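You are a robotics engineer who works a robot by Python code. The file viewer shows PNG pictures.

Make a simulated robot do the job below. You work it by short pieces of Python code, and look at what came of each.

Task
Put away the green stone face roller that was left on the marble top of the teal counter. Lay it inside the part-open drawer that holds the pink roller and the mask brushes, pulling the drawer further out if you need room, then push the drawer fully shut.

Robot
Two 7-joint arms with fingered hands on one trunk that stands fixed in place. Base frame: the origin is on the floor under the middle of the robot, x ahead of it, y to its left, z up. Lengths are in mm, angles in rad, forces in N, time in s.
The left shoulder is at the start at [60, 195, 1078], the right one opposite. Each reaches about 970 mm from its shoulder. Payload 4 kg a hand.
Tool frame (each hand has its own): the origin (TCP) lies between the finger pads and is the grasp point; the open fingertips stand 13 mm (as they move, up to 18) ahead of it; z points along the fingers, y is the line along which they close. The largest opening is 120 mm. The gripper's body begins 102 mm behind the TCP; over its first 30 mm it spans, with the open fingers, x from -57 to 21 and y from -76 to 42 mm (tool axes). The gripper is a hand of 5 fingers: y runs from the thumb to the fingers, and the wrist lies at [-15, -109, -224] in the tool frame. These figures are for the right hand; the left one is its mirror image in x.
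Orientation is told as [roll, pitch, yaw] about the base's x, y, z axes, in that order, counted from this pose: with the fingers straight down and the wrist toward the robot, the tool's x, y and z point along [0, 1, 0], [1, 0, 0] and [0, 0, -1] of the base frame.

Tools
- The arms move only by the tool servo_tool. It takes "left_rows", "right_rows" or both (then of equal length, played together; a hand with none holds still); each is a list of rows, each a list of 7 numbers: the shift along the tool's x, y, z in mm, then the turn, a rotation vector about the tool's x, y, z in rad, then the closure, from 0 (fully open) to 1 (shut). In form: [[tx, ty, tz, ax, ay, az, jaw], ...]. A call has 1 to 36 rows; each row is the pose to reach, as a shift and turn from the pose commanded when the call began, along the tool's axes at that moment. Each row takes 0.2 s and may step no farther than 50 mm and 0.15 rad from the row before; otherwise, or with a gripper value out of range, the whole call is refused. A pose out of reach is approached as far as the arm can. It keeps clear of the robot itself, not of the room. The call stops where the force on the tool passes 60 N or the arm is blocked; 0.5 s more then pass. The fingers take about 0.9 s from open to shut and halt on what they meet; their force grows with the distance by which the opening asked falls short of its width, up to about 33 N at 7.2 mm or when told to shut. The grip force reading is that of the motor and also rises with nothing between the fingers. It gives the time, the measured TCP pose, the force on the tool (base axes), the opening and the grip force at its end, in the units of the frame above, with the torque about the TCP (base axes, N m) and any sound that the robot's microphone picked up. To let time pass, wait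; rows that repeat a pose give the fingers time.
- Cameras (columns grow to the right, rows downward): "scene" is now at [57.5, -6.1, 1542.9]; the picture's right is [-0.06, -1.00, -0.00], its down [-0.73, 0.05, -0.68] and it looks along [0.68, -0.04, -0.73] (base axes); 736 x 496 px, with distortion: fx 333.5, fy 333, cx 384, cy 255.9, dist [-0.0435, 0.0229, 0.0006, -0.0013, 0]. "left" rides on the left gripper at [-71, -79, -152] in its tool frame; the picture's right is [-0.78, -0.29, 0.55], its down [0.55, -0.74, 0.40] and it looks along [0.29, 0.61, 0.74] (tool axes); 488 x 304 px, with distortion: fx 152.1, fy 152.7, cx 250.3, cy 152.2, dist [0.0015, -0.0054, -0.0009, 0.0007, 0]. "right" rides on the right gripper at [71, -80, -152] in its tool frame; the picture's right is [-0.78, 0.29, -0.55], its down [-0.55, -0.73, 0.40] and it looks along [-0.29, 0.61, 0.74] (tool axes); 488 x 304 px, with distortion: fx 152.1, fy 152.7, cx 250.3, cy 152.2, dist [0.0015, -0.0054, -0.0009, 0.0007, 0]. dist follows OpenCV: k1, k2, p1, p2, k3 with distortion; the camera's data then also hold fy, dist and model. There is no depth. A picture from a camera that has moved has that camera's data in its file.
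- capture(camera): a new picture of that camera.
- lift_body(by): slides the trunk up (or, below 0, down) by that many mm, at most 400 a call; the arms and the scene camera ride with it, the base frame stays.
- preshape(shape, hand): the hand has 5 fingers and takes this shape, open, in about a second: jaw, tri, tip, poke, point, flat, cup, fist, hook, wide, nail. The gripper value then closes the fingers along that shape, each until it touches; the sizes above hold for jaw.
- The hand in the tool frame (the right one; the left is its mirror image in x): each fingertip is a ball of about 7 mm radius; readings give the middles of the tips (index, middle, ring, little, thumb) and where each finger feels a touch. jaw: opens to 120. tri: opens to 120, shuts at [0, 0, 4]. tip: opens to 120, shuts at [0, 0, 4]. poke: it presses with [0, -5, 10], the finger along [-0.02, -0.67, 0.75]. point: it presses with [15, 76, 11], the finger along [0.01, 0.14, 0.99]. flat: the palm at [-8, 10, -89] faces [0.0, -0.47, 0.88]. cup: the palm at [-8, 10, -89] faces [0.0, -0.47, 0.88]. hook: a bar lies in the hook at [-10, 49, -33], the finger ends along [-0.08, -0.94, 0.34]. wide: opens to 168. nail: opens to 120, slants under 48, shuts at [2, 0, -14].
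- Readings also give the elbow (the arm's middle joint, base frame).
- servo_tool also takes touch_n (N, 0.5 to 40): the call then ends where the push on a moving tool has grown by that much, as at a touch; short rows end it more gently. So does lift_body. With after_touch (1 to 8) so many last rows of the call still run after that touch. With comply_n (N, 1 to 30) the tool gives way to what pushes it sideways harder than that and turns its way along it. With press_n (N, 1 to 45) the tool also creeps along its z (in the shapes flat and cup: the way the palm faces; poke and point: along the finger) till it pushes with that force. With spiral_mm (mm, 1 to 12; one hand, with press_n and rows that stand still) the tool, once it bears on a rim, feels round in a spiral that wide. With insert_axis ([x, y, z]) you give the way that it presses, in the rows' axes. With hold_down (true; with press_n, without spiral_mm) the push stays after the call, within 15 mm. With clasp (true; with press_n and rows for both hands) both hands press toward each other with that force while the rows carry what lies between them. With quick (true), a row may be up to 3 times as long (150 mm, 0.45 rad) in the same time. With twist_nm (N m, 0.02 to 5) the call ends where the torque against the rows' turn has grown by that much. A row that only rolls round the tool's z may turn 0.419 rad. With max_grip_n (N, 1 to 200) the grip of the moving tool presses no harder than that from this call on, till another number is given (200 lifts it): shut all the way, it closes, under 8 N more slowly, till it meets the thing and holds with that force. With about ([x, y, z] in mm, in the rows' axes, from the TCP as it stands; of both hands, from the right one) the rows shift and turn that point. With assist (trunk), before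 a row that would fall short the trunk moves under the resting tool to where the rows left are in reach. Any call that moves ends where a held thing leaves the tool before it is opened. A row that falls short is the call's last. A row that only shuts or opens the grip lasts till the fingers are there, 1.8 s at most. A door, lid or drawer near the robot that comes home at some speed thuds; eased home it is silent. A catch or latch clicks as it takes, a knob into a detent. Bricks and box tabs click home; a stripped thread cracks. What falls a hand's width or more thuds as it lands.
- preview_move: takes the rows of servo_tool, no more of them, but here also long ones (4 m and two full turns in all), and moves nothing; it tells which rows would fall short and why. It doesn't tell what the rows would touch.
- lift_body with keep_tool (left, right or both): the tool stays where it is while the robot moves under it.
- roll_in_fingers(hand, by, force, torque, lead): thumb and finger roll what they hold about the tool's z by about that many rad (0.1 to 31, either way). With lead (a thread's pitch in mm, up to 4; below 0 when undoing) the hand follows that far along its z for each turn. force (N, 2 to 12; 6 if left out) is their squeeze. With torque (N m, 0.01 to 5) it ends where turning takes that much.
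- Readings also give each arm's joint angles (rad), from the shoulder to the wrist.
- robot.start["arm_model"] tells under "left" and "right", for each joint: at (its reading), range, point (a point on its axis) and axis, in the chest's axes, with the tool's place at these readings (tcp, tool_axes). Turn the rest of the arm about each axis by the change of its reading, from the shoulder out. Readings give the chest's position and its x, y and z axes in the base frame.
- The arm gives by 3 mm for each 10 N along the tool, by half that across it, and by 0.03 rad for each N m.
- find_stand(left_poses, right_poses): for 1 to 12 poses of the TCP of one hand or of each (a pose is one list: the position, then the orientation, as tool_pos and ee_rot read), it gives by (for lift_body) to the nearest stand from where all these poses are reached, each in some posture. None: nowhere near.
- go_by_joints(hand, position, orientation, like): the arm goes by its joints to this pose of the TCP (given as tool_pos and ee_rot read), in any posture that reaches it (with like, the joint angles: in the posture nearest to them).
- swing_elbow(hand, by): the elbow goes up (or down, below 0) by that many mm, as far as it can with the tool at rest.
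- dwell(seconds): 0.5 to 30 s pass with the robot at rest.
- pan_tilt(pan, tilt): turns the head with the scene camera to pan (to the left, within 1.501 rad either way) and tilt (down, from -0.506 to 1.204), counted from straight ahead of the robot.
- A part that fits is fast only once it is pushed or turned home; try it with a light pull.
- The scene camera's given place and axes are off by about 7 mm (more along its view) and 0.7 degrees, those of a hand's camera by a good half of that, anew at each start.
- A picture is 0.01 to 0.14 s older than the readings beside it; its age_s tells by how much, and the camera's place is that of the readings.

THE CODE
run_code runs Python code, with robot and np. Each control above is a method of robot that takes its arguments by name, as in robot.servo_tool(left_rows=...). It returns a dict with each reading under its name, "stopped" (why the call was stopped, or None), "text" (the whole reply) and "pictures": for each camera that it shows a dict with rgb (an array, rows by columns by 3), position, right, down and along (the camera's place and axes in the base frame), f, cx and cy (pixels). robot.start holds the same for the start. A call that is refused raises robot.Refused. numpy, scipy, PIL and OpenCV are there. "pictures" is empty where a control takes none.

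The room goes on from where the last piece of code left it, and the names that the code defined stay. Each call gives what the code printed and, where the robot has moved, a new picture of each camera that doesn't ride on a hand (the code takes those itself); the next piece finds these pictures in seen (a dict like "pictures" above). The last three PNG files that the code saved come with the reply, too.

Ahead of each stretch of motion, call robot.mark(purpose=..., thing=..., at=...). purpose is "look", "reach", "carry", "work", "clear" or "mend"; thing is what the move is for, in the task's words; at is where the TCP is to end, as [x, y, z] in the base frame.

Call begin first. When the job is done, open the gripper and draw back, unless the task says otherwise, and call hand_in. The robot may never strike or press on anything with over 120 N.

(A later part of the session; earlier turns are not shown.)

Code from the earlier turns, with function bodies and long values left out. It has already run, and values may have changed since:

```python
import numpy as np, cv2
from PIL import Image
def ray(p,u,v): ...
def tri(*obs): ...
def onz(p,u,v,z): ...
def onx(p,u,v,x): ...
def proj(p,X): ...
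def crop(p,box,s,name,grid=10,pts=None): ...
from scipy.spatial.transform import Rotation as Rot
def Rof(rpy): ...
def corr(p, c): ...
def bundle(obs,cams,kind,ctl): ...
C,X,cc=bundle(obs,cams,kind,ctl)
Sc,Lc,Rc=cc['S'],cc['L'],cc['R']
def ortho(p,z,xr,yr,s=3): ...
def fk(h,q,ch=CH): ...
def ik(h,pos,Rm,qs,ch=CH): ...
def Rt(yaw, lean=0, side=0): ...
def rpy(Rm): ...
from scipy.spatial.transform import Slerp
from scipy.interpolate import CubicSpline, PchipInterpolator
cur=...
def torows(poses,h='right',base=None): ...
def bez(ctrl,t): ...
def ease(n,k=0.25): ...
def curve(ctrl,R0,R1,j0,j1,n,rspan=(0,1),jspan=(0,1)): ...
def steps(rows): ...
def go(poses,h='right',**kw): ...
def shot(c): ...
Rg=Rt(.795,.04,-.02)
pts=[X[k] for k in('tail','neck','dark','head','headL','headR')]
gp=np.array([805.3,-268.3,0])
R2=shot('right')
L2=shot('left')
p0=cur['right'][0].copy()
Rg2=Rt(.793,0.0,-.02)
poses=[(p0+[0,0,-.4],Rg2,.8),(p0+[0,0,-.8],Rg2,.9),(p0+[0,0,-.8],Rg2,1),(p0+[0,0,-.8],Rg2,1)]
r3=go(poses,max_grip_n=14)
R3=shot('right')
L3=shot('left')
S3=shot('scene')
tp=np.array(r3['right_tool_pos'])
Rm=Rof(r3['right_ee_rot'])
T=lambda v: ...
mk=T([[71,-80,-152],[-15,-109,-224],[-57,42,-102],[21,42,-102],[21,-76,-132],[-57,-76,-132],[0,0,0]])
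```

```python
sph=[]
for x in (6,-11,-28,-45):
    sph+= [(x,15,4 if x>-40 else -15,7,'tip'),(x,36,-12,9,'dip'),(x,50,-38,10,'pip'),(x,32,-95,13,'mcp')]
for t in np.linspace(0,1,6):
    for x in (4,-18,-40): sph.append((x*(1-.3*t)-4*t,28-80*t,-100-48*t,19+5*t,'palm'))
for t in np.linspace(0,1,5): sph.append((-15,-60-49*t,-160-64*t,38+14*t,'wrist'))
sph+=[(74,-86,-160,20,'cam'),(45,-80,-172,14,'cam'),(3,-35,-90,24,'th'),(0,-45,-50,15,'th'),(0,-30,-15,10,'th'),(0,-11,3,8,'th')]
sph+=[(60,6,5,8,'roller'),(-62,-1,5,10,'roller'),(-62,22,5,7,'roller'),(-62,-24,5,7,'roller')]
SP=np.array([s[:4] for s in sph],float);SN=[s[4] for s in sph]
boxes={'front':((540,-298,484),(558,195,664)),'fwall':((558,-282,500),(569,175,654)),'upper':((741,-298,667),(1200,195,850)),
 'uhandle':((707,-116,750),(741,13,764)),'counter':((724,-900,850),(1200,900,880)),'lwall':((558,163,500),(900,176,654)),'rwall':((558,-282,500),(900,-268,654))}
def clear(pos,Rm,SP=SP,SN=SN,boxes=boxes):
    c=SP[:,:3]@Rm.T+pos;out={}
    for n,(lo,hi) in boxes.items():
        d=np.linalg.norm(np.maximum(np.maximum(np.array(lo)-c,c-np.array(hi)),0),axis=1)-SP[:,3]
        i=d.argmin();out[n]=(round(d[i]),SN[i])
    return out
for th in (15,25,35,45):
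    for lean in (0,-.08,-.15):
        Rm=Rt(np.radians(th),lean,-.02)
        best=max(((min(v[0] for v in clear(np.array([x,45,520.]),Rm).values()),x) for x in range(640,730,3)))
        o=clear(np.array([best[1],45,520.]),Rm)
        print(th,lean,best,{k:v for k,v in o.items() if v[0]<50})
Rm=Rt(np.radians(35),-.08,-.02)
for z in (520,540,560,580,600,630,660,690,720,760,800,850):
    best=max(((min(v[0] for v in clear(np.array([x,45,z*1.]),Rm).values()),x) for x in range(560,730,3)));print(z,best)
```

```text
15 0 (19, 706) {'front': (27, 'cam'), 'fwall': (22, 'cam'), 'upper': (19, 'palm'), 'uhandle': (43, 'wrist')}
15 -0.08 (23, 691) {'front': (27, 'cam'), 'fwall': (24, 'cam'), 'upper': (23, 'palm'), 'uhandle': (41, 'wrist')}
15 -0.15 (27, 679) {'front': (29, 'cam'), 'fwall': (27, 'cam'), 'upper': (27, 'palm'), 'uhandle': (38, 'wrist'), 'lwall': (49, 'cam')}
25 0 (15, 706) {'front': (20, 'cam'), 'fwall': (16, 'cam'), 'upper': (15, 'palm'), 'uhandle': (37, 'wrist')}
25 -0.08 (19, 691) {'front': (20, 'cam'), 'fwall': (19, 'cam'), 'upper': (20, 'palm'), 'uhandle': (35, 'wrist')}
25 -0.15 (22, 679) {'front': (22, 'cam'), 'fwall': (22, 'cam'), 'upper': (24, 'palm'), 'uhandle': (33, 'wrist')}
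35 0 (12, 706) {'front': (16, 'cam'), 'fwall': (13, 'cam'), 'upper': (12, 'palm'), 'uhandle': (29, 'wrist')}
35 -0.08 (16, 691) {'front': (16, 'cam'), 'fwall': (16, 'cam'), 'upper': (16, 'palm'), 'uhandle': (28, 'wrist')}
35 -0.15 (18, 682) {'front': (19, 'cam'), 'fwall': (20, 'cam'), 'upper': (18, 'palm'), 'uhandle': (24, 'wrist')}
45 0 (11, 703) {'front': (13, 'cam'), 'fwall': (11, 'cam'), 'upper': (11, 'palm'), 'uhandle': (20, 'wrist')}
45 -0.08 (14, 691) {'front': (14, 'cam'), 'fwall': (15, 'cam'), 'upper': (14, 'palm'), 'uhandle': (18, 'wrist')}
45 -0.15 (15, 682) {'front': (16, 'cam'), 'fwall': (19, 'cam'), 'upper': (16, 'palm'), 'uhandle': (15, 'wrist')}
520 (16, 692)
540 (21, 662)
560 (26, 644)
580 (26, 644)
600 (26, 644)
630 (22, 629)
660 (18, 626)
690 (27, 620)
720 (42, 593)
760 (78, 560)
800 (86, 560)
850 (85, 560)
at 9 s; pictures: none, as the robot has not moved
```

```python
def spl(wps,R0,R1,j0,j1,n,rspan=(0,1),jspan=(0,1),k=.25):
    wps=np.array(wps,float);t=np.r_[0,np.cumsum(np.linalg.norm(np.diff(wps,axis=0),axis=1))]
    f=PchipInterpolator(t,wps);pp=f(np.linspace(0,t[-1],400));s=np.r_[0,np.cumsum(np.linalg.norm(np.diff(pp,axis=0),axis=1))];s/=s[-1]
    sl=Slerp([0,1],Rot.from_matrix([R0,R1]));out=[]
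    for u in ease(n,k):
        p=np.array([np.interp(u,s,pp[:,i]) for i in range(3)])
        a=np.clip((u-rspan[0])/(rspan[1]-rspan[0]),0,1);b=np.clip((u-jspan[0])/(jspan[1]-jspan[0]),0,1)
        out.append((p,sl(a).as_matrix(),j0+(j1-j0)*b))
    return out
Rp=Rt(np.radians(30),-.11,-.02)
p0=cur['right'][0]
poses=spl([p0,p0+[-2,0,28],(770,-250,950),(690,-200,948),(620,-110,905),(600,-10,835),(608,52,760),(622,66,700)],cur['right'][1],Rp,1,1,24,rspan=(.15,.85))
pin=spl([(622,66,700),(631,66,655),(641,57,600),(653,49,560),(669,44,538),(686,43,522)],Rp,Rp,1,1,14)
for p,Rm,j in poses+pin:
    o=clear(p,Rm);k=min(o,key=lambda k:o[k][0]);print(p.round(),k,o[k])
print(steps(torows(poses)),robot.preview_move(right_rows=torows(poses))['text'])
print(robot.preview_move(right_rows=torows(poses[::2]+pin))['text'])
```

```text
[ 805. -267.  897.] counter (3, 'roller')
[ 804. -267.  906.] counter (12, 'roller')
[ 803. -267.  920.] counter (26, 'roller')
[ 794. -263.  936.] counter (42, 'roller')
[ 775. -253.  949.] counter (55, 'roller')
[ 749. -239.  950.] counter (56, 'roller')
[ 722. -223.  949.] counter (55, 'roller')
[ 696. -205.  948.] counter (54, 'roller')
[ 673. -184.  944.] counter (52, 'roller')
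[ 652. -162.  935.] counter (45, 'roller')
[ 634. -139.  922.] counter (43, 'roller')
[ 621. -114.  907.] counter (45, 'roller')
[613. -88. 892.] counter (50, 'roller')
[607. -62. 875.] counter (47, 'pip')
[602. -36. 857.] counter (44, 'pip')
[600. -12. 837.] counter (45, 'pip')
[601.  11. 815.] counter (44, 'pip')
[603.  33. 792.] counter (47, 'pip')
[607.  49. 767.] uhandle (41, 'dip')
[611.  57. 744.] uhandle (35, 'pip')
[615.  62. 726.] uhandle (34, 'pip')
[619.  65. 712.] uhandle (35, 'pip')
[621.  66. 704.] uhandle (37, 'pip')
[622.  66. 700.] uhandle (38, 'pip')
[623.  66. 696.] fwall (38, 'roller')
[624.  66. 688.] fwall (33, 'roller')
[627.  66. 674.] fwall (28, 'roller')
[631.  66. 657.] uhandle (27, 'palm')
[634.  65. 639.] uhandle (27, 'palm')
[637.  62. 622.] fwall (25, 'th')
[640.  58. 604.] fwall (22, 'th')
[644.  55. 587.] upper (25, 'palm')
[649.  51. 570.] upper (20, 'palm')
[656.  48. 554.] upper (17, 'palm')
[667.  44. 540.] upper (18, 'palm')
[677.  43. 530.] upper (18, 'palm')
[683.  43. 524.] front (19, 'cam')
[686.  43. 522.] upper (18, 'palm')
(np.float64(31.6), np.float64(0.023)) every row is in reach
right fingertips at the last pose, as now bent (base frame): [[631.0, 78.0, 693.0], [640.0, 63.0, 694.0], [647.0, 49.0, 698.0], [656.0, 37.0, 713.0], [612.0, 61.0, 698.0]]
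every row is in reach
right fingertips at the last pose, as now bent (base frame): [[696.0, 55.0, 516.0], [704.0, 40.0, 516.0], [712.0, 26.0, 520.0], [721.0, 15.0, 536.0], [677.0, 38.0, 520.0]]
at 9 s; pictures: scene
```

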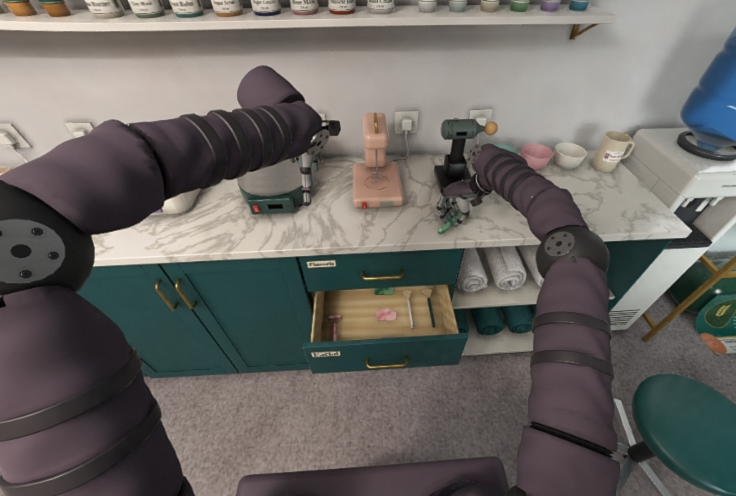

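```python
robot.mark(purpose='carry',thing='green stone face roller',at=[686,43,522])
r4=go(poses)
R4=shot('right');L4=shot('left');S4=shot('scene')
Image.fromarray(L4['rgb']).resize((1220,760),Image.LANCZOS).save('b.png')
Image.fromarray(R4['rgb']).resize((1220,760),Image.LANCZOS).save('c.png')
crop(S4,(280,200,480,390),6,'a.png',grid=20)
```

```text
time: 15.1
left_tool_pos: [690.9, 112.1, 1124.6]
left_ee_rot: [0.0, 0.002, 0.0]
left_contact_force: [0.1, -0.1, -0.7]
left_torque: [-0.01, -0.03, 0.02]
left_opening: 119.6
left_grasp_force: 0.1
left_shape: jaw
left_fingertips: [[-6.0, 67.0, 4.8], [10.0, 66.9, 5.0], [28.0, 67.4, -0.4], [43.3, 68.8, -18.1], [0.6, -67.2, 2.1]]
left_joint angles: [-0.232, 0.44, 0.194, 1.569, -0.876, 0.796, 0.794]
left_elbow: [238.2, 252.4, 1378.3]
right_tool_pos: [622.1, 65.4, 698.8]
right_ee_rot: [-0.023, 0.11, 0.525]
right_contact_force: [0.1, 0.3, -0.7]
right_torque: [-0.02, 0.03, 0.0]
right_opening: 13.7
right_grasp_force: 14.1
right_shape: jaw
right_fingertips: [[4.9, 14.5, 3.6], [-9.8, 14.6, 4.2], [-27.9, 12.7, 0.0], [-42.9, 12.1, -14.6], [1.3, -9.3, 2.6]]
right_touch: [[5.6, 9.8, 3.7], [-9.7, 10.0, 3.4], [-27.3, 8.7, 4.3], -, [1.8, -5.2, 2.4]]
right_joint angles: [-0.686, 1.246, -0.358, 1.621, -0.187, -0.059, 0.199]
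right_elbow: [334.7, -26.3, 1225.1]
right joints allow a turn about the tool's z of: [2.094, -1.745]
trunk travel left (down, up): [-500.0, 90.0]
chest position: [1.5, 1.0, 1077.7]
chest axes: [[1.0, 0.0, -0.0024], [0.0, 1.0, -0.0007], [0.0024, 0.0007, 1.0]]
head pan, tilt: [-0.065, 0.824]
at 15 s; pictures: scene, b.png, c.png, a.png
```

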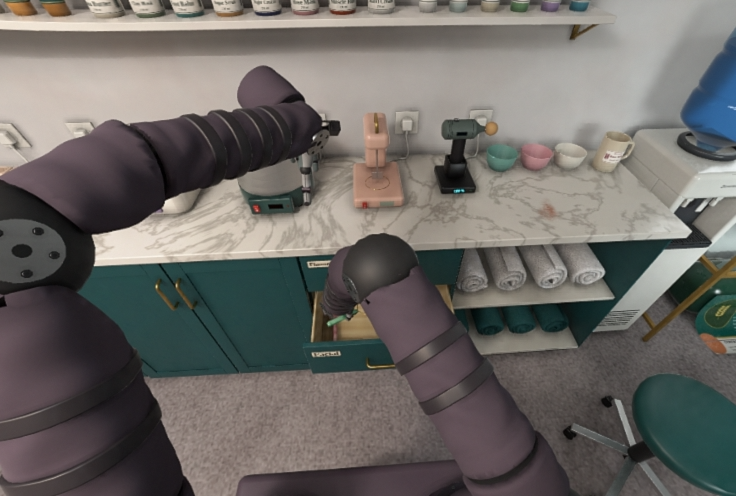

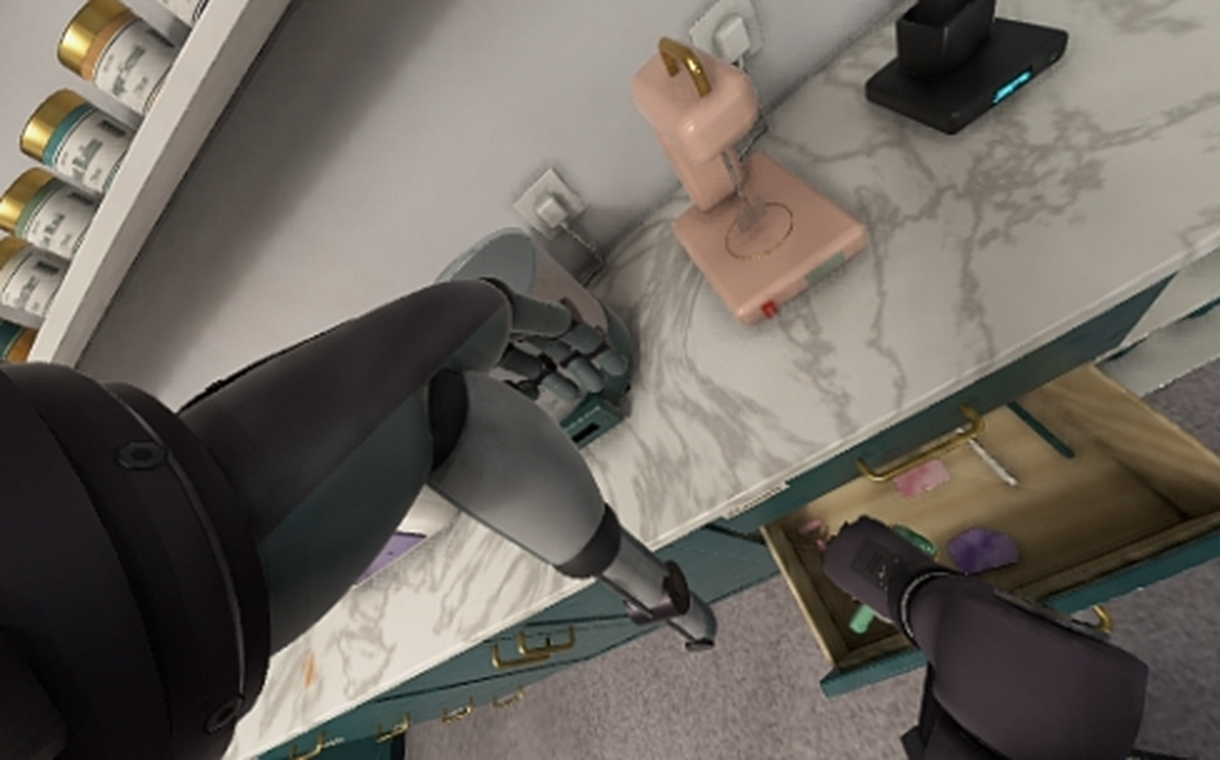

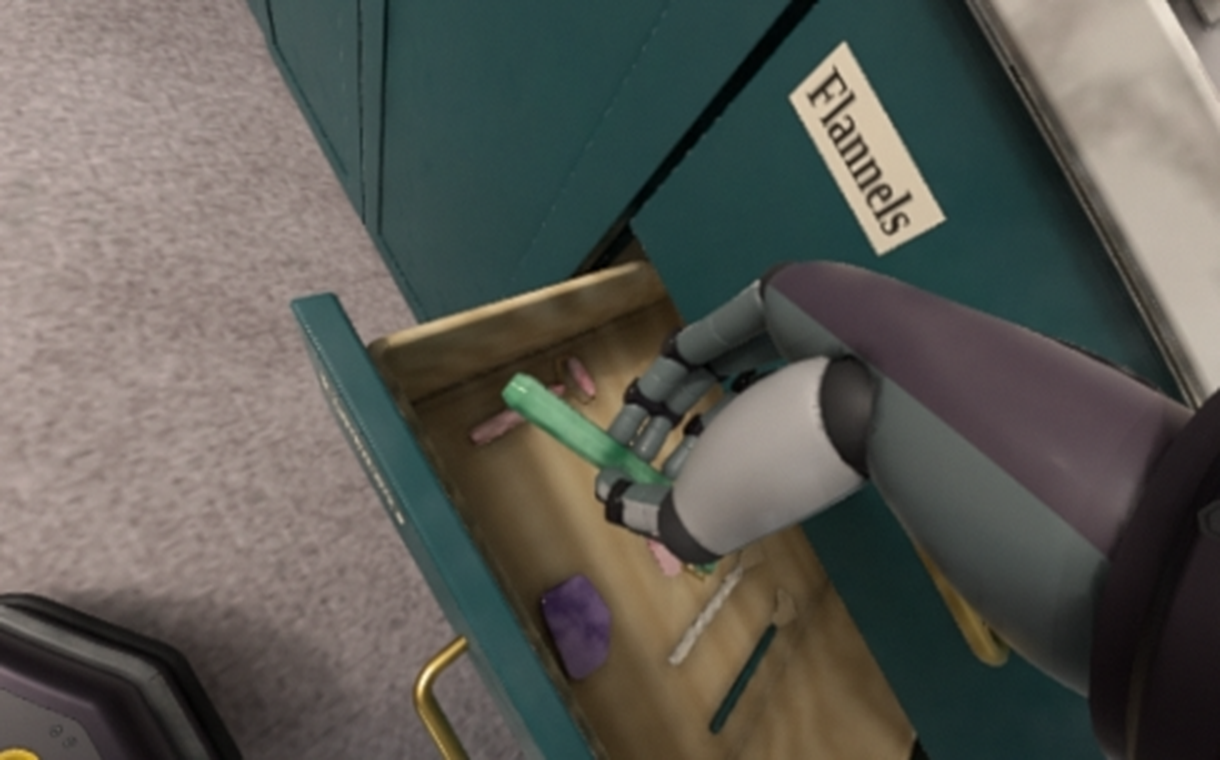

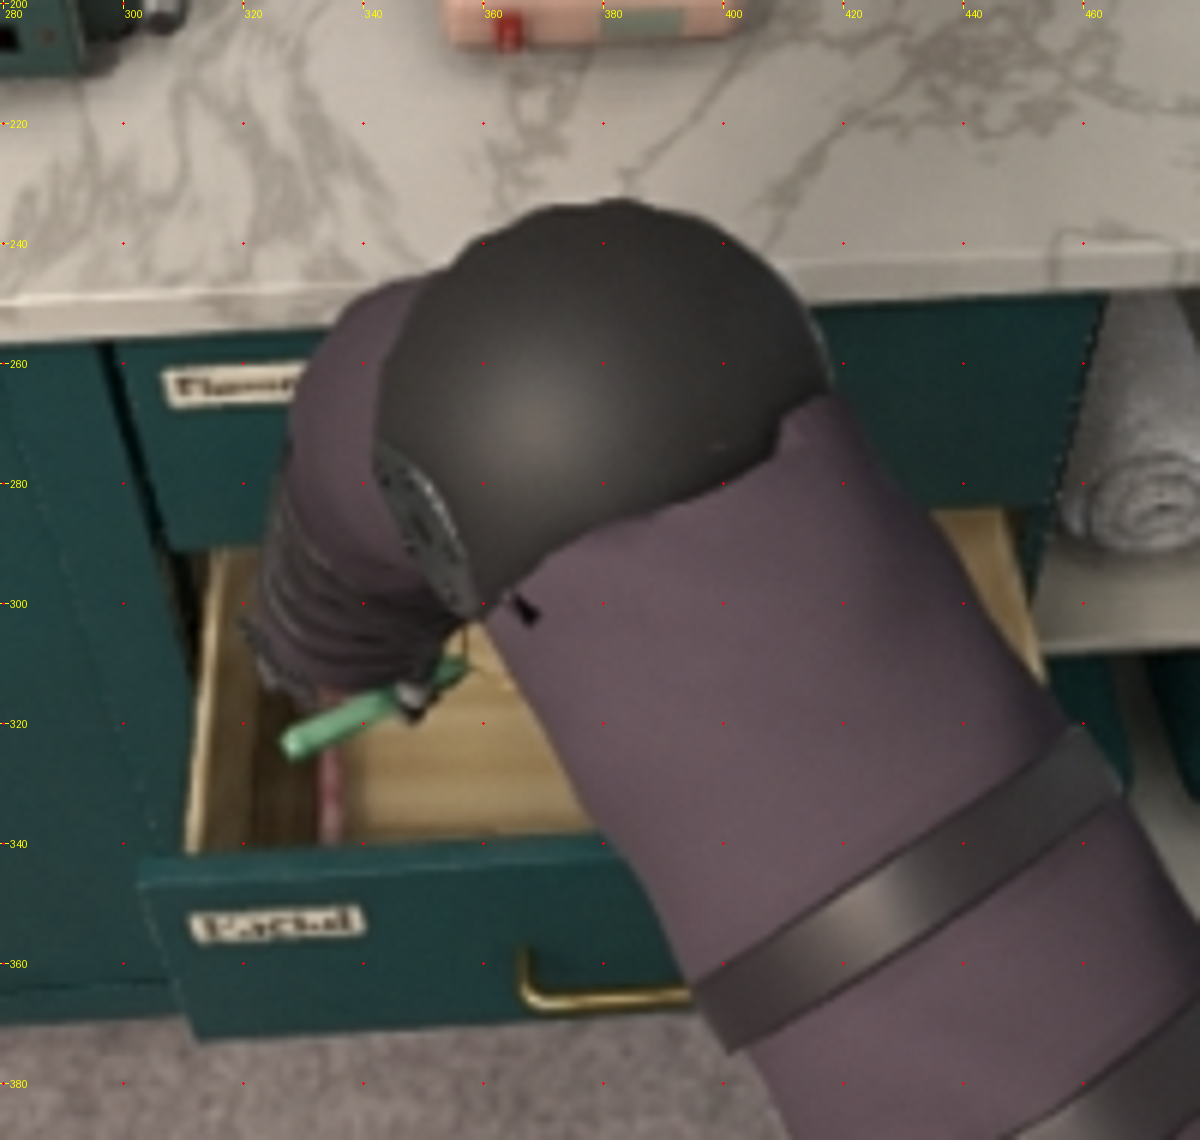

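```python
keys=['pinkhead','pinktail','wbrush','gbrush','gneck','purple','hL','uR','fLf','fLb','upBL']
crop(R4,(100,60,420,304),4,'a.png',pts=[X[k] for k in keys]+[[568,163,654],[568,163,509],[741,-100,667],[741,-200,667]],grid=20)
print('fLf',tri((Sc,302.3,347.5),(Lc,331,279),(Rc,7,111.5),(R4,116,120)))
print('fLb',tri((Sc,302.5,343),(Lc,327,272.5),(Rc,13,107.8),(R4,133.3,116.8)))
print('upBL',tri((Sc,307.5,291.5),(Rc,78.5,73.5),(R4,252,89.5)))
print('tail in hand',tri((R4,207.5,156.5),(S4,328.5,323.2),(L4,343.5,249)))
tp=np.array(r4['right_tool_pos']);Rm=Rof(r4['right_ee_rot'])
print(Rm.T@(tri((R4,207.5,156.5),(S4,328.5,323.2),(L4,343.5,249))[0]-tp))
sub=T=lambda v:np.array(v,float)@Rm.T+tp
crop(L4,(310,170,470,304),8,'b.png',pts=T([[-57,42,-102],[21,42,-102],[-57,-10,-140],[-62,-24,5],[-62,22,5],[60,6,5]]),grid=20)
```

```text
fLf (array([541.1, 193.4, 660.9]), [1.1, 1.7, 0.4, 1.6])
fLb (array([557.2, 195.4, 658.3]), [0.8, 0.8, 0.9, 0.9])
upBL (array([738.4, 192.2, 671.9]), [2.0, 1.1, 2.1])
tail in hand (array([596.4, 114.1, 695.1]), [0.8, 2.5, 3.2])
[55.08699641  2.56331097  2.17307696]
at 15 s; pictures: a.png, b.png
```

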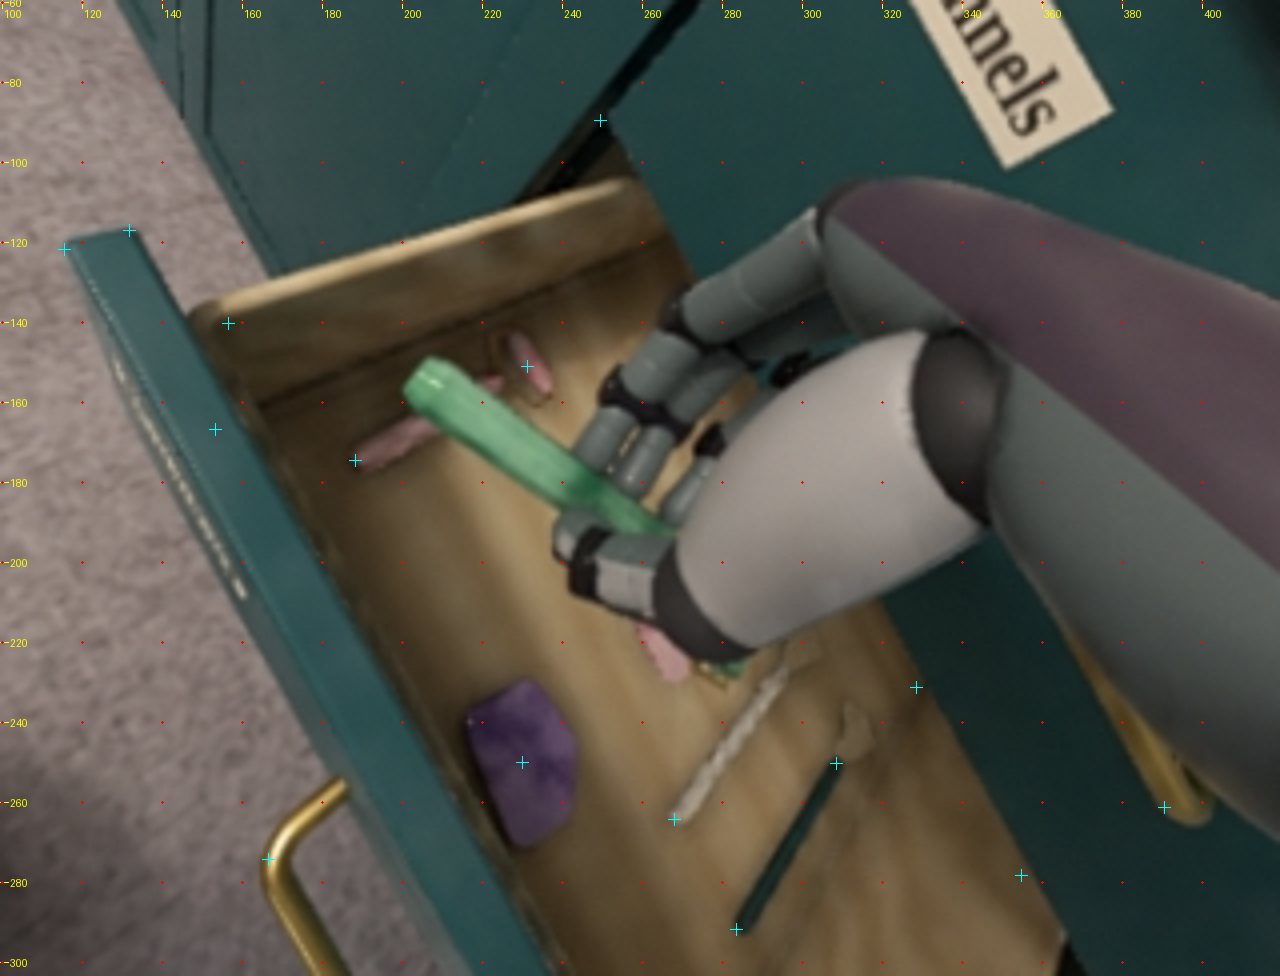

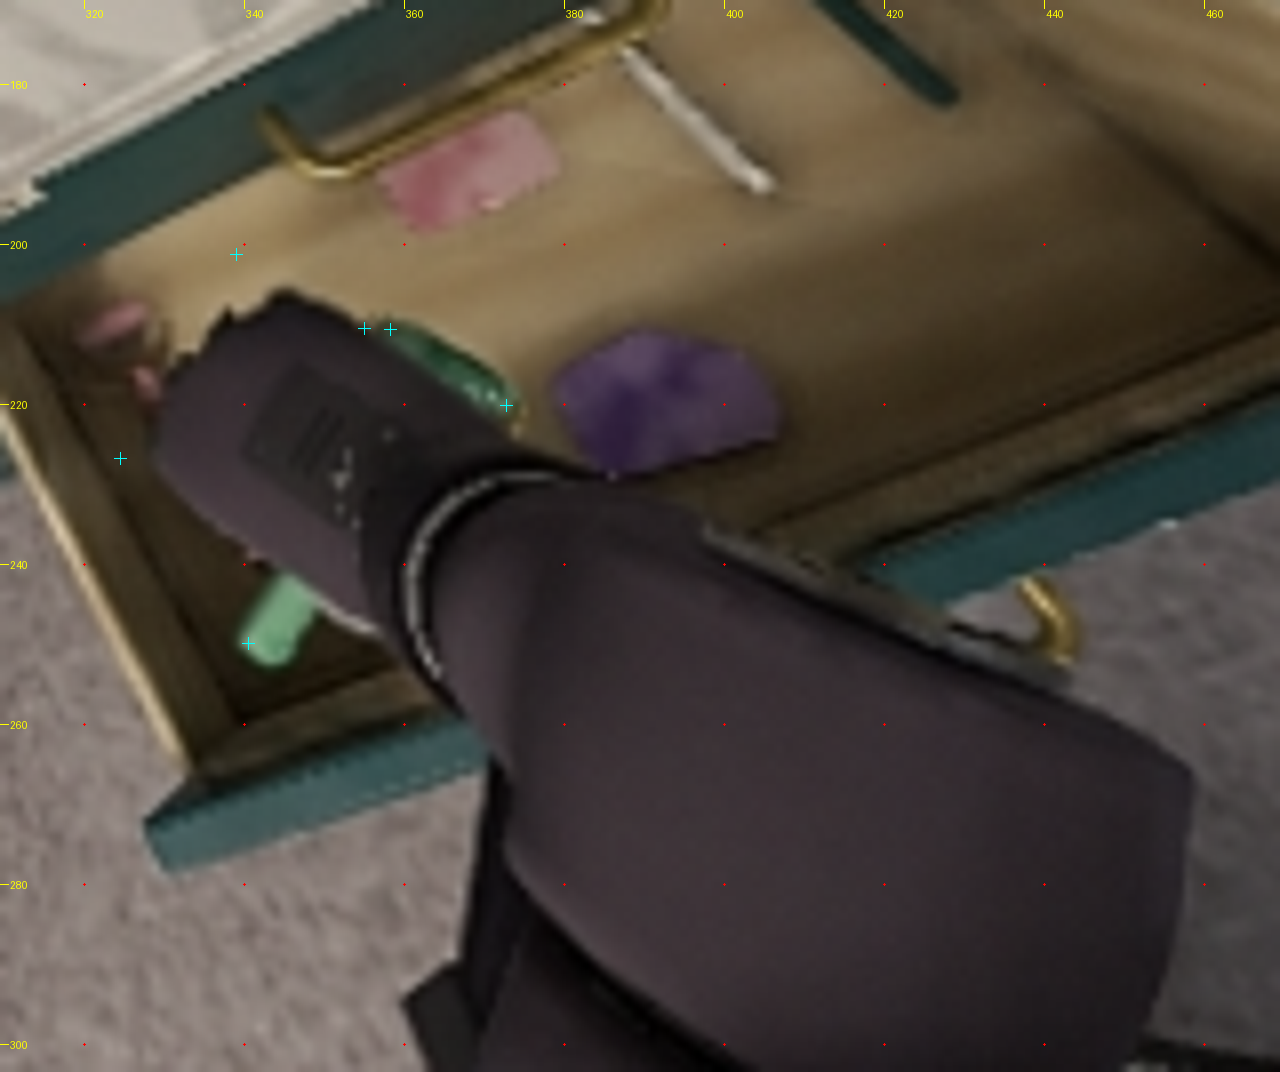

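```python
poses=spl([cur['right'][0],(631,66,655),(641,57,600),(648,52,572)],Rp,Rp,1,1,8)
r5=go(poses)
R5=shot('right');L5=shot('left');S5=shot('scene')
Image.fromarray(L5['rgb']).resize((1220,760),Image.LANCZOS).save('b.png')
fin=np.array([686,43,521.])
foot=np.array([[64,3,5],[-71,-1,5],[-62,-27,5],[-62,25,5],[0,2,5]])@Rp.T+fin
crop(R5,(0,0,488,304),3,'c.png',pts=np.vstack([foot,[X[k] for k in ('pinkhead','pinktail','purple','fLb','upBL')]]),grid=20)
crop(S5,(280,200,480,390),6,'a.png',grid=20)
```

```text
time: 17.1
left_tool_pos: [690.8, 112.0, 1124.7]
left_ee_rot: [0.0, 0.002, 0.0]
left_contact_force: [0.6, 0.1, 0.6]
left_torque: [0.01, -0.01, -0.01]
left_opening: 119.6
left_grasp_force: 0.1
left_shape: jaw
left_fingertips: [[-6.0, 67.0, 4.8], [10.0, 66.9, 5.0], [28.0, 67.4, -0.4], [43.3, 68.8, -18.1], [0.6, -67.2, 2.1]]
left_joint angles: [-0.232, 0.438, 0.194, 1.569, -0.878, 0.796, 0.794]
left_elbow: [237.7, 255.6, 1380.2]
right_tool_pos: [647.7, 50.8, 571.2]
right_ee_rot: [-0.021, 0.112, 0.526]
right_contact_force: [-0.5, -0.3, -0.2]
right_torque: [0.0, 0.01, 0.01]
right_opening: 12.8
right_grasp_force: 13.8
right_shape: jaw
right_fingertips: [[6.8, 13.9, 4.3], [-9.8, 14.6, 4.2], [-27.9, 12.7, 0.0], [-42.9, 12.1, -14.6], [0.5, -10.7, 2.8]]
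right_touch: [[5.9, 9.7, 4.6], [-10.4, 8.7, 3.7], [-27.0, 7.8, 4.0], -, [0.9, -5.0, 2.7]]
right_joint angles: [-0.52, 1.56, -0.333, 1.316, -0.23, -0.105, 0.194]
right_elbow: [373.3, -29.5, 1103.9]
right joints allow a turn about the tool's z of: [1.571, -1.222]
trunk travel left (down, up): [-500.0, 90.0]
chest position: [1.7, 0.9, 1077.7]
chest axes: [[1.0, 0.0, -0.0026], [0.0, 1.0, -0.0007], [0.0026, 0.0007, 1.0]]
head pan, tilt: [-0.065, 0.824]
at 17 s; pictures: scene, b.png, c.png, a.png
```

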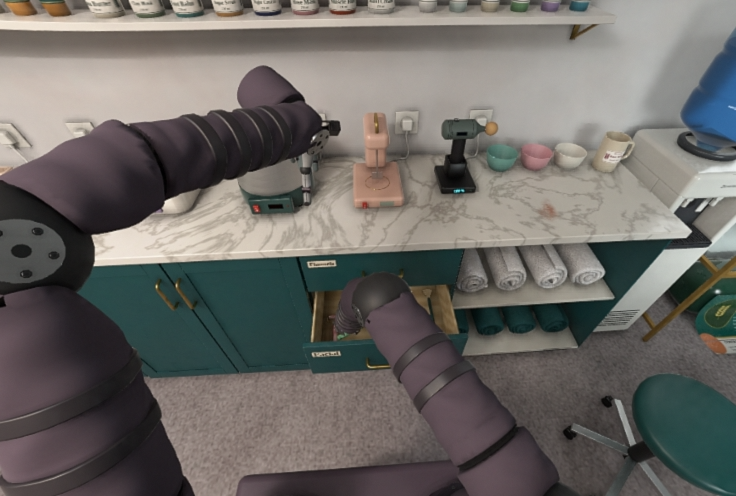

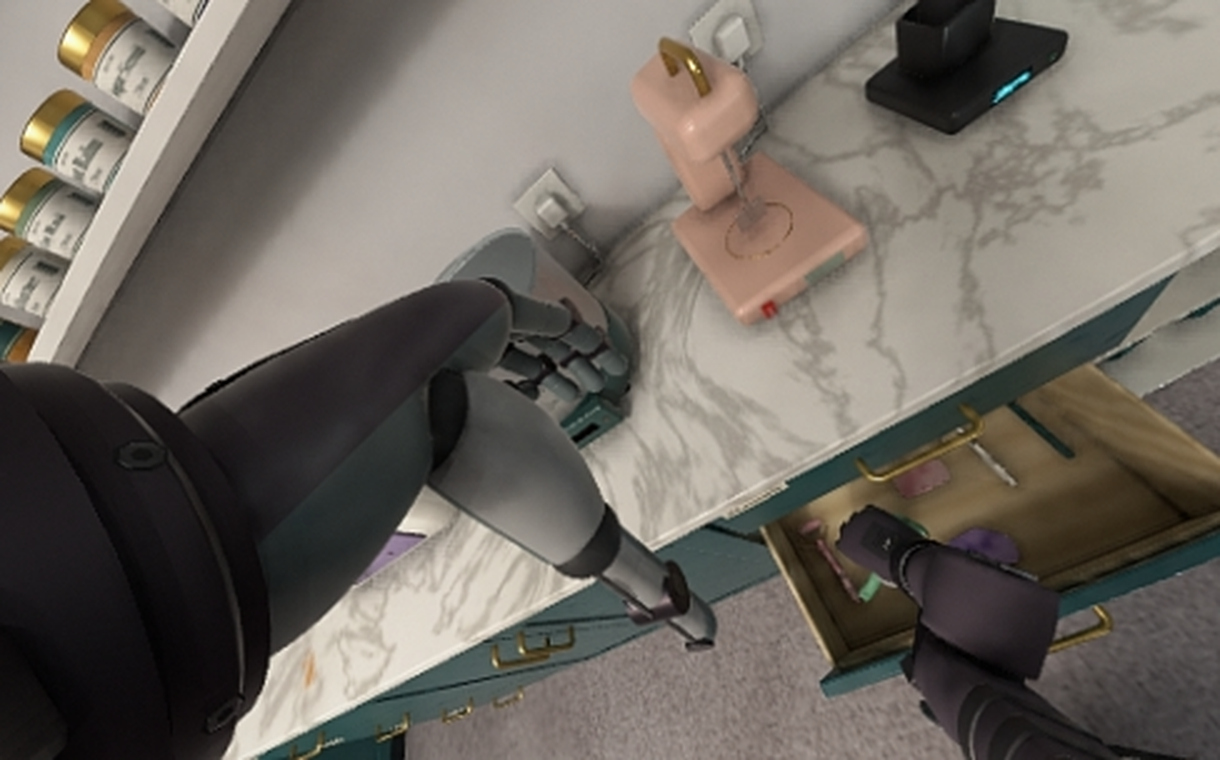

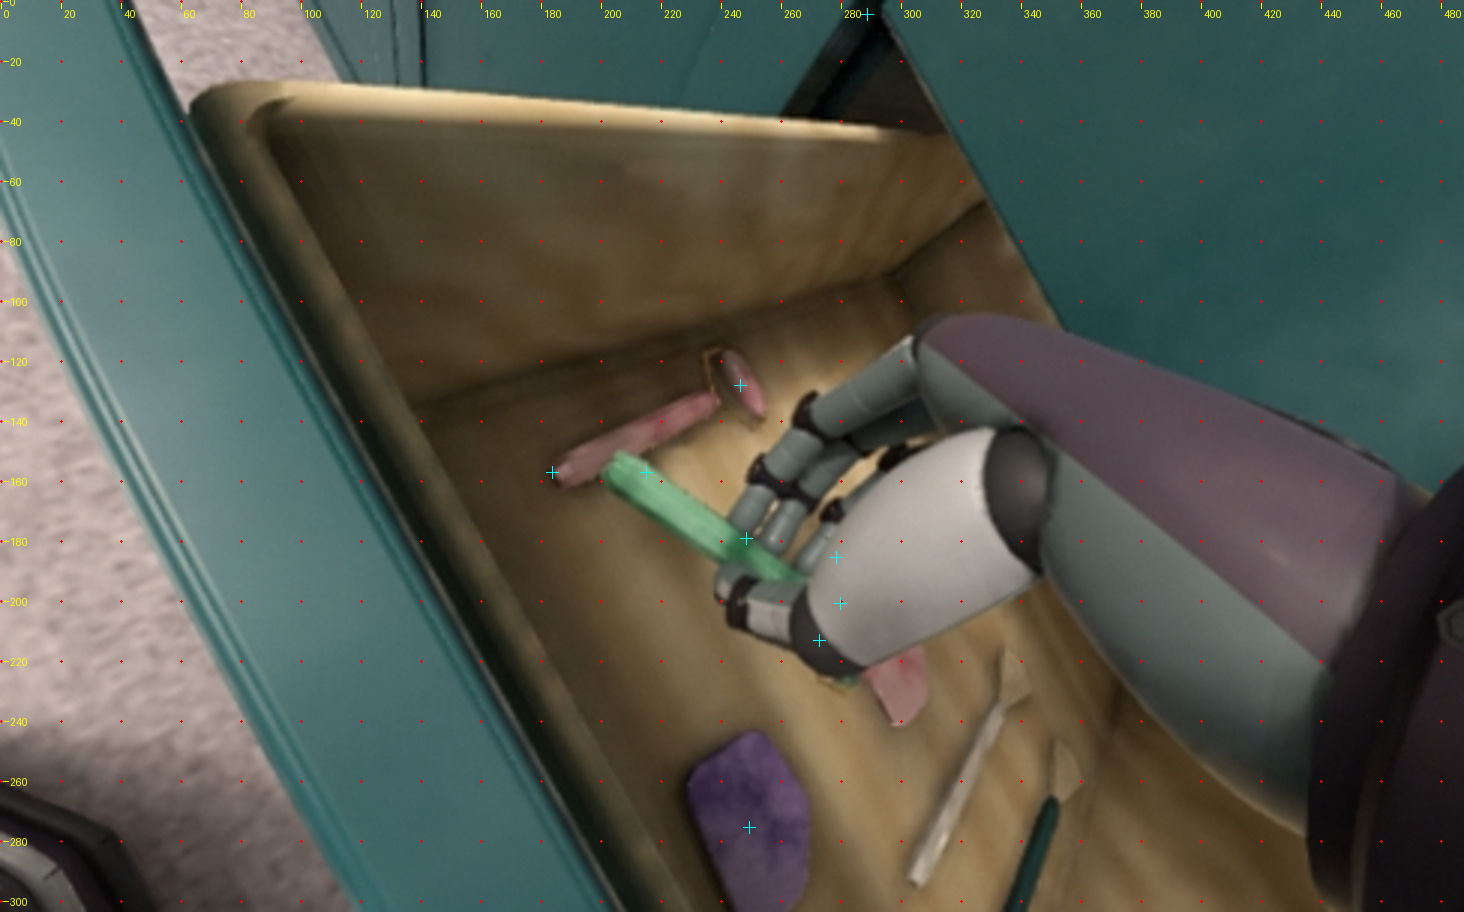

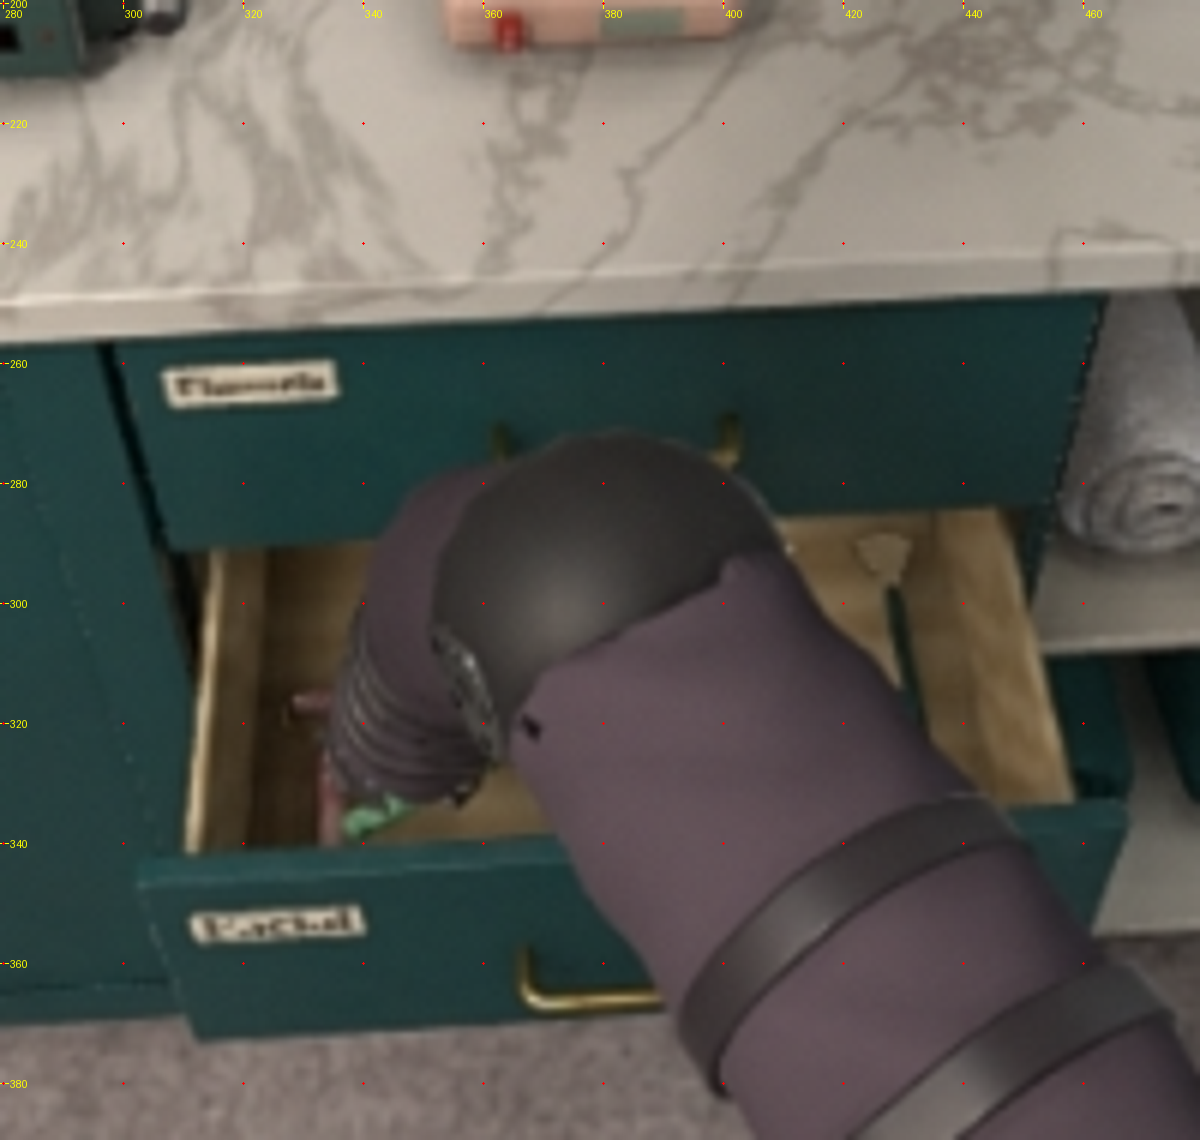

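```python
w=[(651,51,564),(656,49,555),(663,47,547),(671,45,539),(679,44,533),(685,44,528),(687,44,524.5),(687,44,522),(687,44,519.5),(687,44,517),(687,44,514.5)]
poses=[(np.array(p,float),Rp,1) for p in w]
r6=go(poses,touch_n=2.5)
R6=shot('right');L6=shot('left')
crop(L6,(310,170,470,304),8,'b.png',grid=20)
crop(R6,(0,0,488,304),3,'c.png',grid=20)
```

```text
time: 21.3
left_tool_pos: [690.9, 112.0, 1124.5]
left_ee_rot: [0.0, 0.002, 0.0]
left_contact_force: [-0.2, -0.4, 0.2]
left_torque: [-0.02, 0.0, -0.01]
left_opening: 119.6
left_grasp_force: 0.1
left_shape: jaw
left_fingertips: [[-6.0, 67.0, 4.8], [10.0, 66.9, 5.0], [28.0, 67.4, -0.4], [43.3, 68.8, -18.1], [0.6, -67.2, 2.1]]
left_joint angles: [-0.232, 0.44, 0.194, 1.569, -0.876, 0.796, 0.794]
left_elbow: [236.6, 253.8, 1379.8]
right_tool_pos: [688.5, 42.7, 515.4]
right_ee_rot: [-0.024, 0.108, 0.524]
right_contact_force: [0.8, 1.0, 0.4]
right_torque: [-0.08, -0.05, 0.02]
right_opening: 12.9
right_grasp_force: 14.3
right_shape: jaw
right_fingertips: [[6.8, 13.9, 4.3], [-9.8, 13.2, 4.3], [-28.0, 10.0, 0.5], [-42.9, 12.1, -14.6], [0.5, -10.7, 2.8]]
right_touch: [[6.0, 9.1, 4.2], [-8.9, 9.4, 3.9], [-27.4, 6.8, 3.0], -, [1.2, -6.7, 3.0]]
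right_joint angles: [-0.36, 1.745, -0.264, 0.972, -0.351, 0.019, 0.187]
right_elbow: [384.9, -58.9, 1024.2]
right joints allow a turn about the tool's z of: [1.047, -0.698]
trunk travel left (down, up): [-500.0, 90.0]
chest position: [1.7, 0.9, 1077.7]
chest axes: [[1.0, 0.0, -0.0026], [0.0, 1.0, -0.0006], [0.0026, 0.0006, 1.0]]
head pan, tilt: [-0.065, 0.824]
stopped in row 11 (right hand): the force on the tool changed by as much as was asked; the commanded pose now lies on the row's line, as far along as the tool got
at 21 s; pictures: scene, b.png, c.png
```

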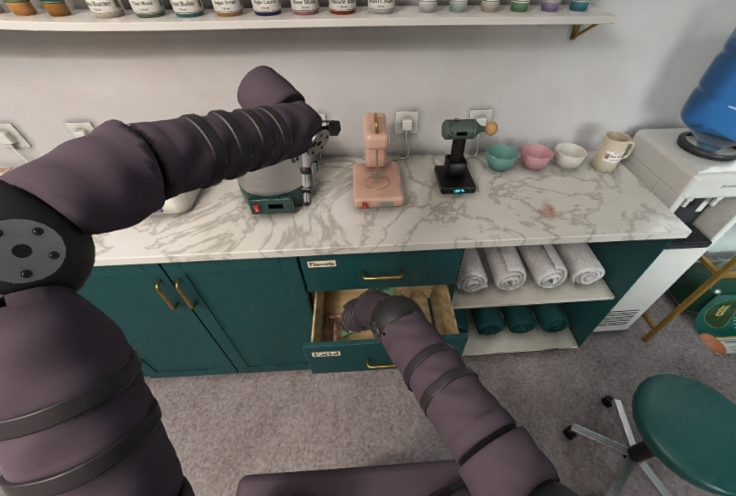

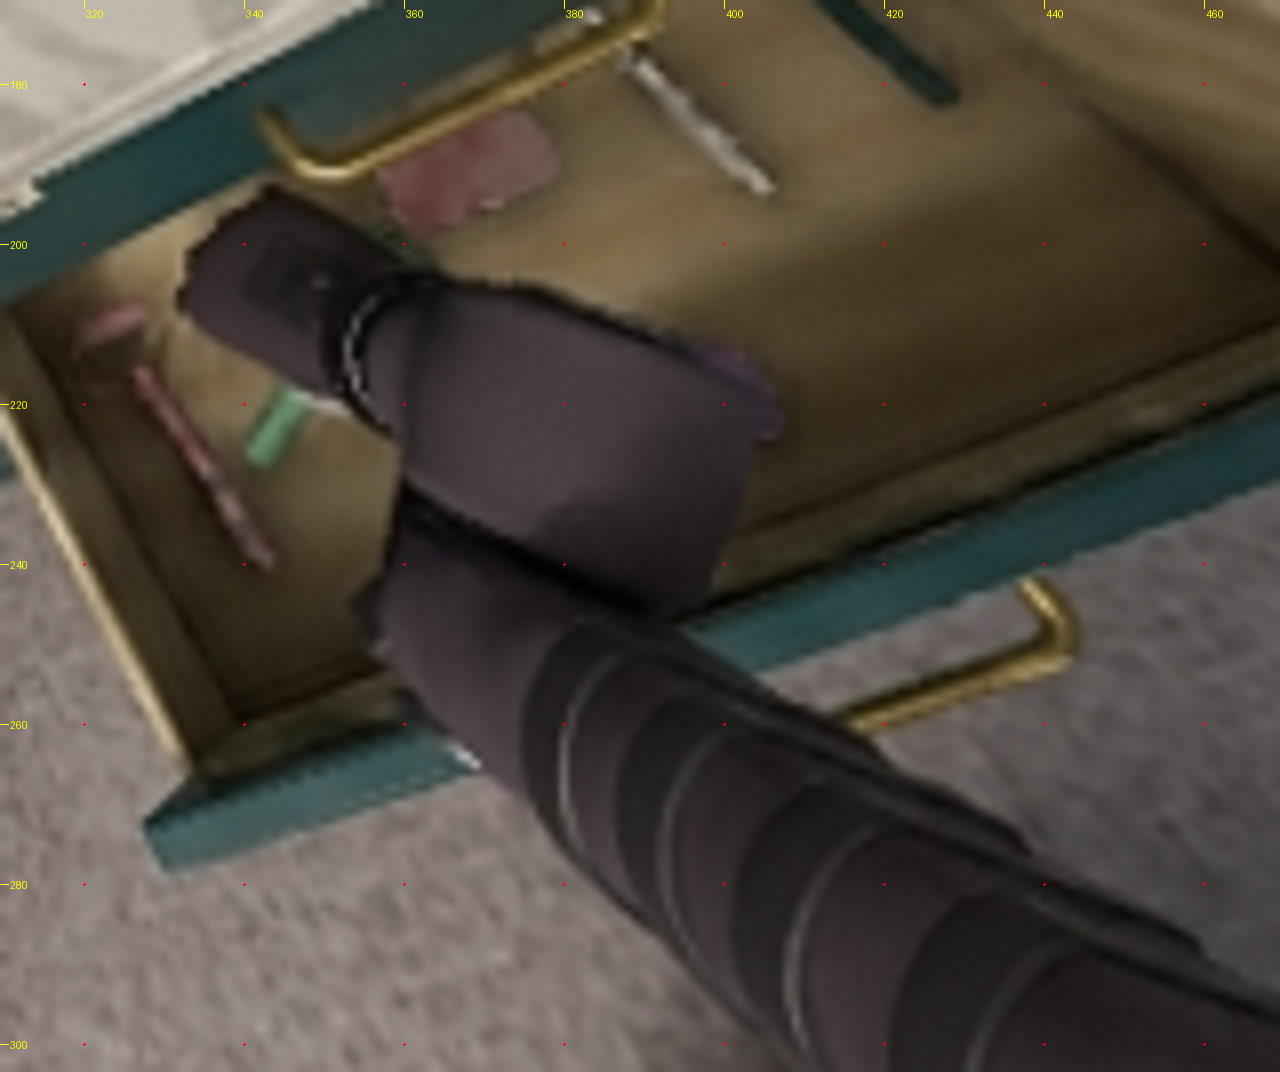

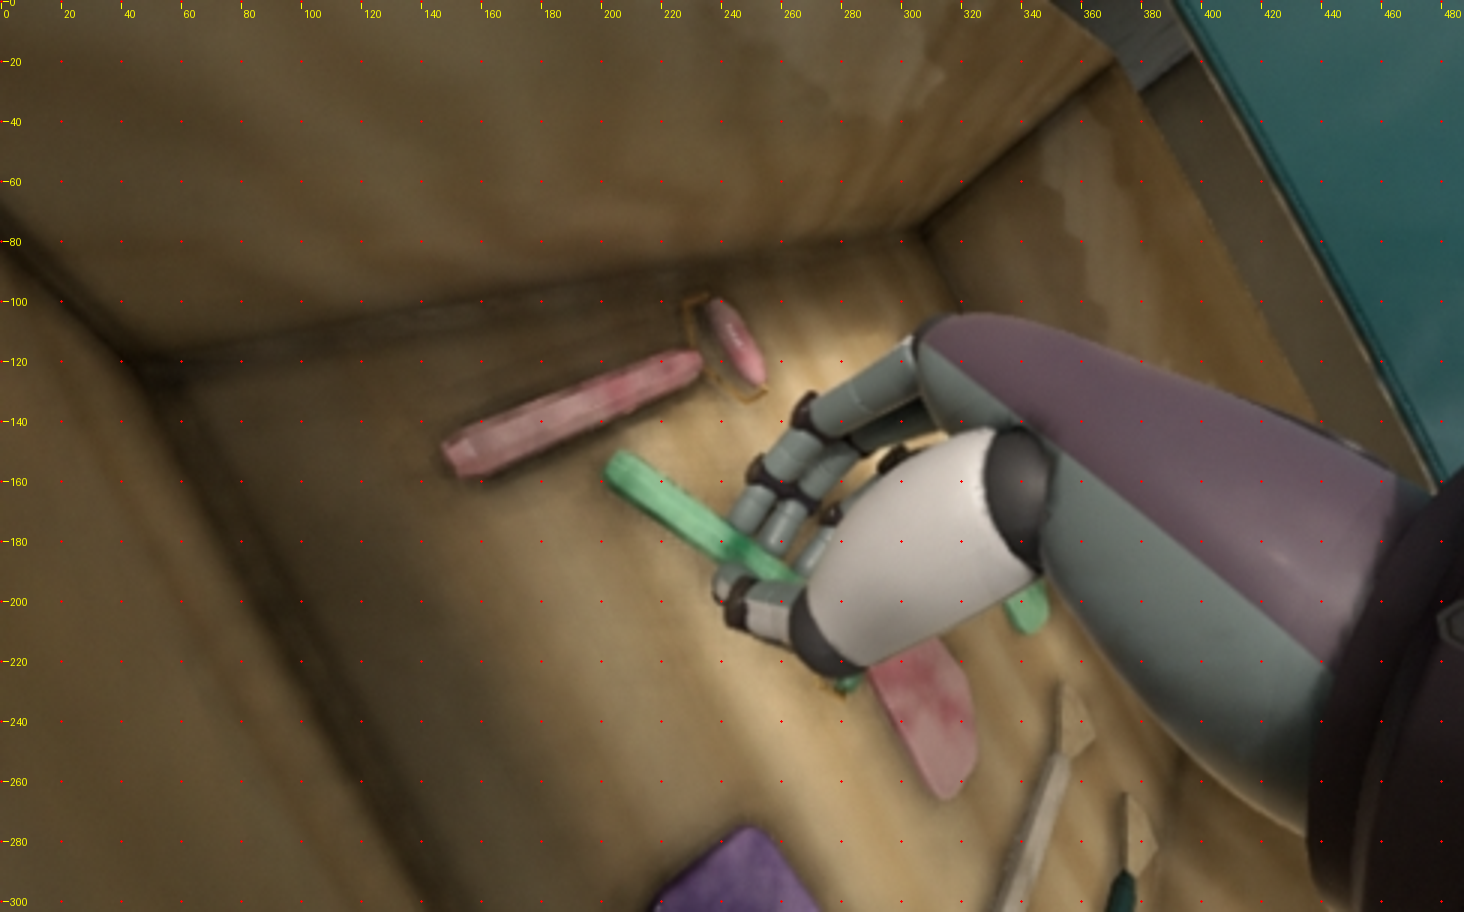

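```python
print('pinkhead',tri((R6,245,113.5),(R5,246.5,127.5),(R4,232.5,150.5),(Lc,323.7,210.7)))
print('pinktail',tri((R6,153,152),(R5,188,157.3),(R4,191,174.5)))
print('gneck',tri((R6,374.3,290),(R5,350.5,266),(R4,309,250),(Sc,428,297.5)))
print('floor corner',tri((R6,45,122),(R5,135.5,137.5)))
print('green tail',tri((R6,205.5,156.5),(L6,342.3,226)))
crop(R6,(190,140,330,270),8,'a.png',grid=20)
crop(L6,(330,175,385,235),16,'b.png',grid=10)
```

```text
pinkhead (array([737. , 121.8, 519. ]), [1.3, 1.6, 1.1, 0.7])
pinktail (array([618.4, 114.9, 522.9]), [0.3, 0.8, 0.6])
gneck (array([ 803.9, -233.1,  512.6]), [2.4, 1.6, 0.4, 1.9])
floor corner (array([574.3, 149.4, 544.3]), [1.9, 1.9])
green tail (array([659.1,  91.4, 519.6]), [1.5, 1.5])
at 21 s; pictures: a.png, b.png
```

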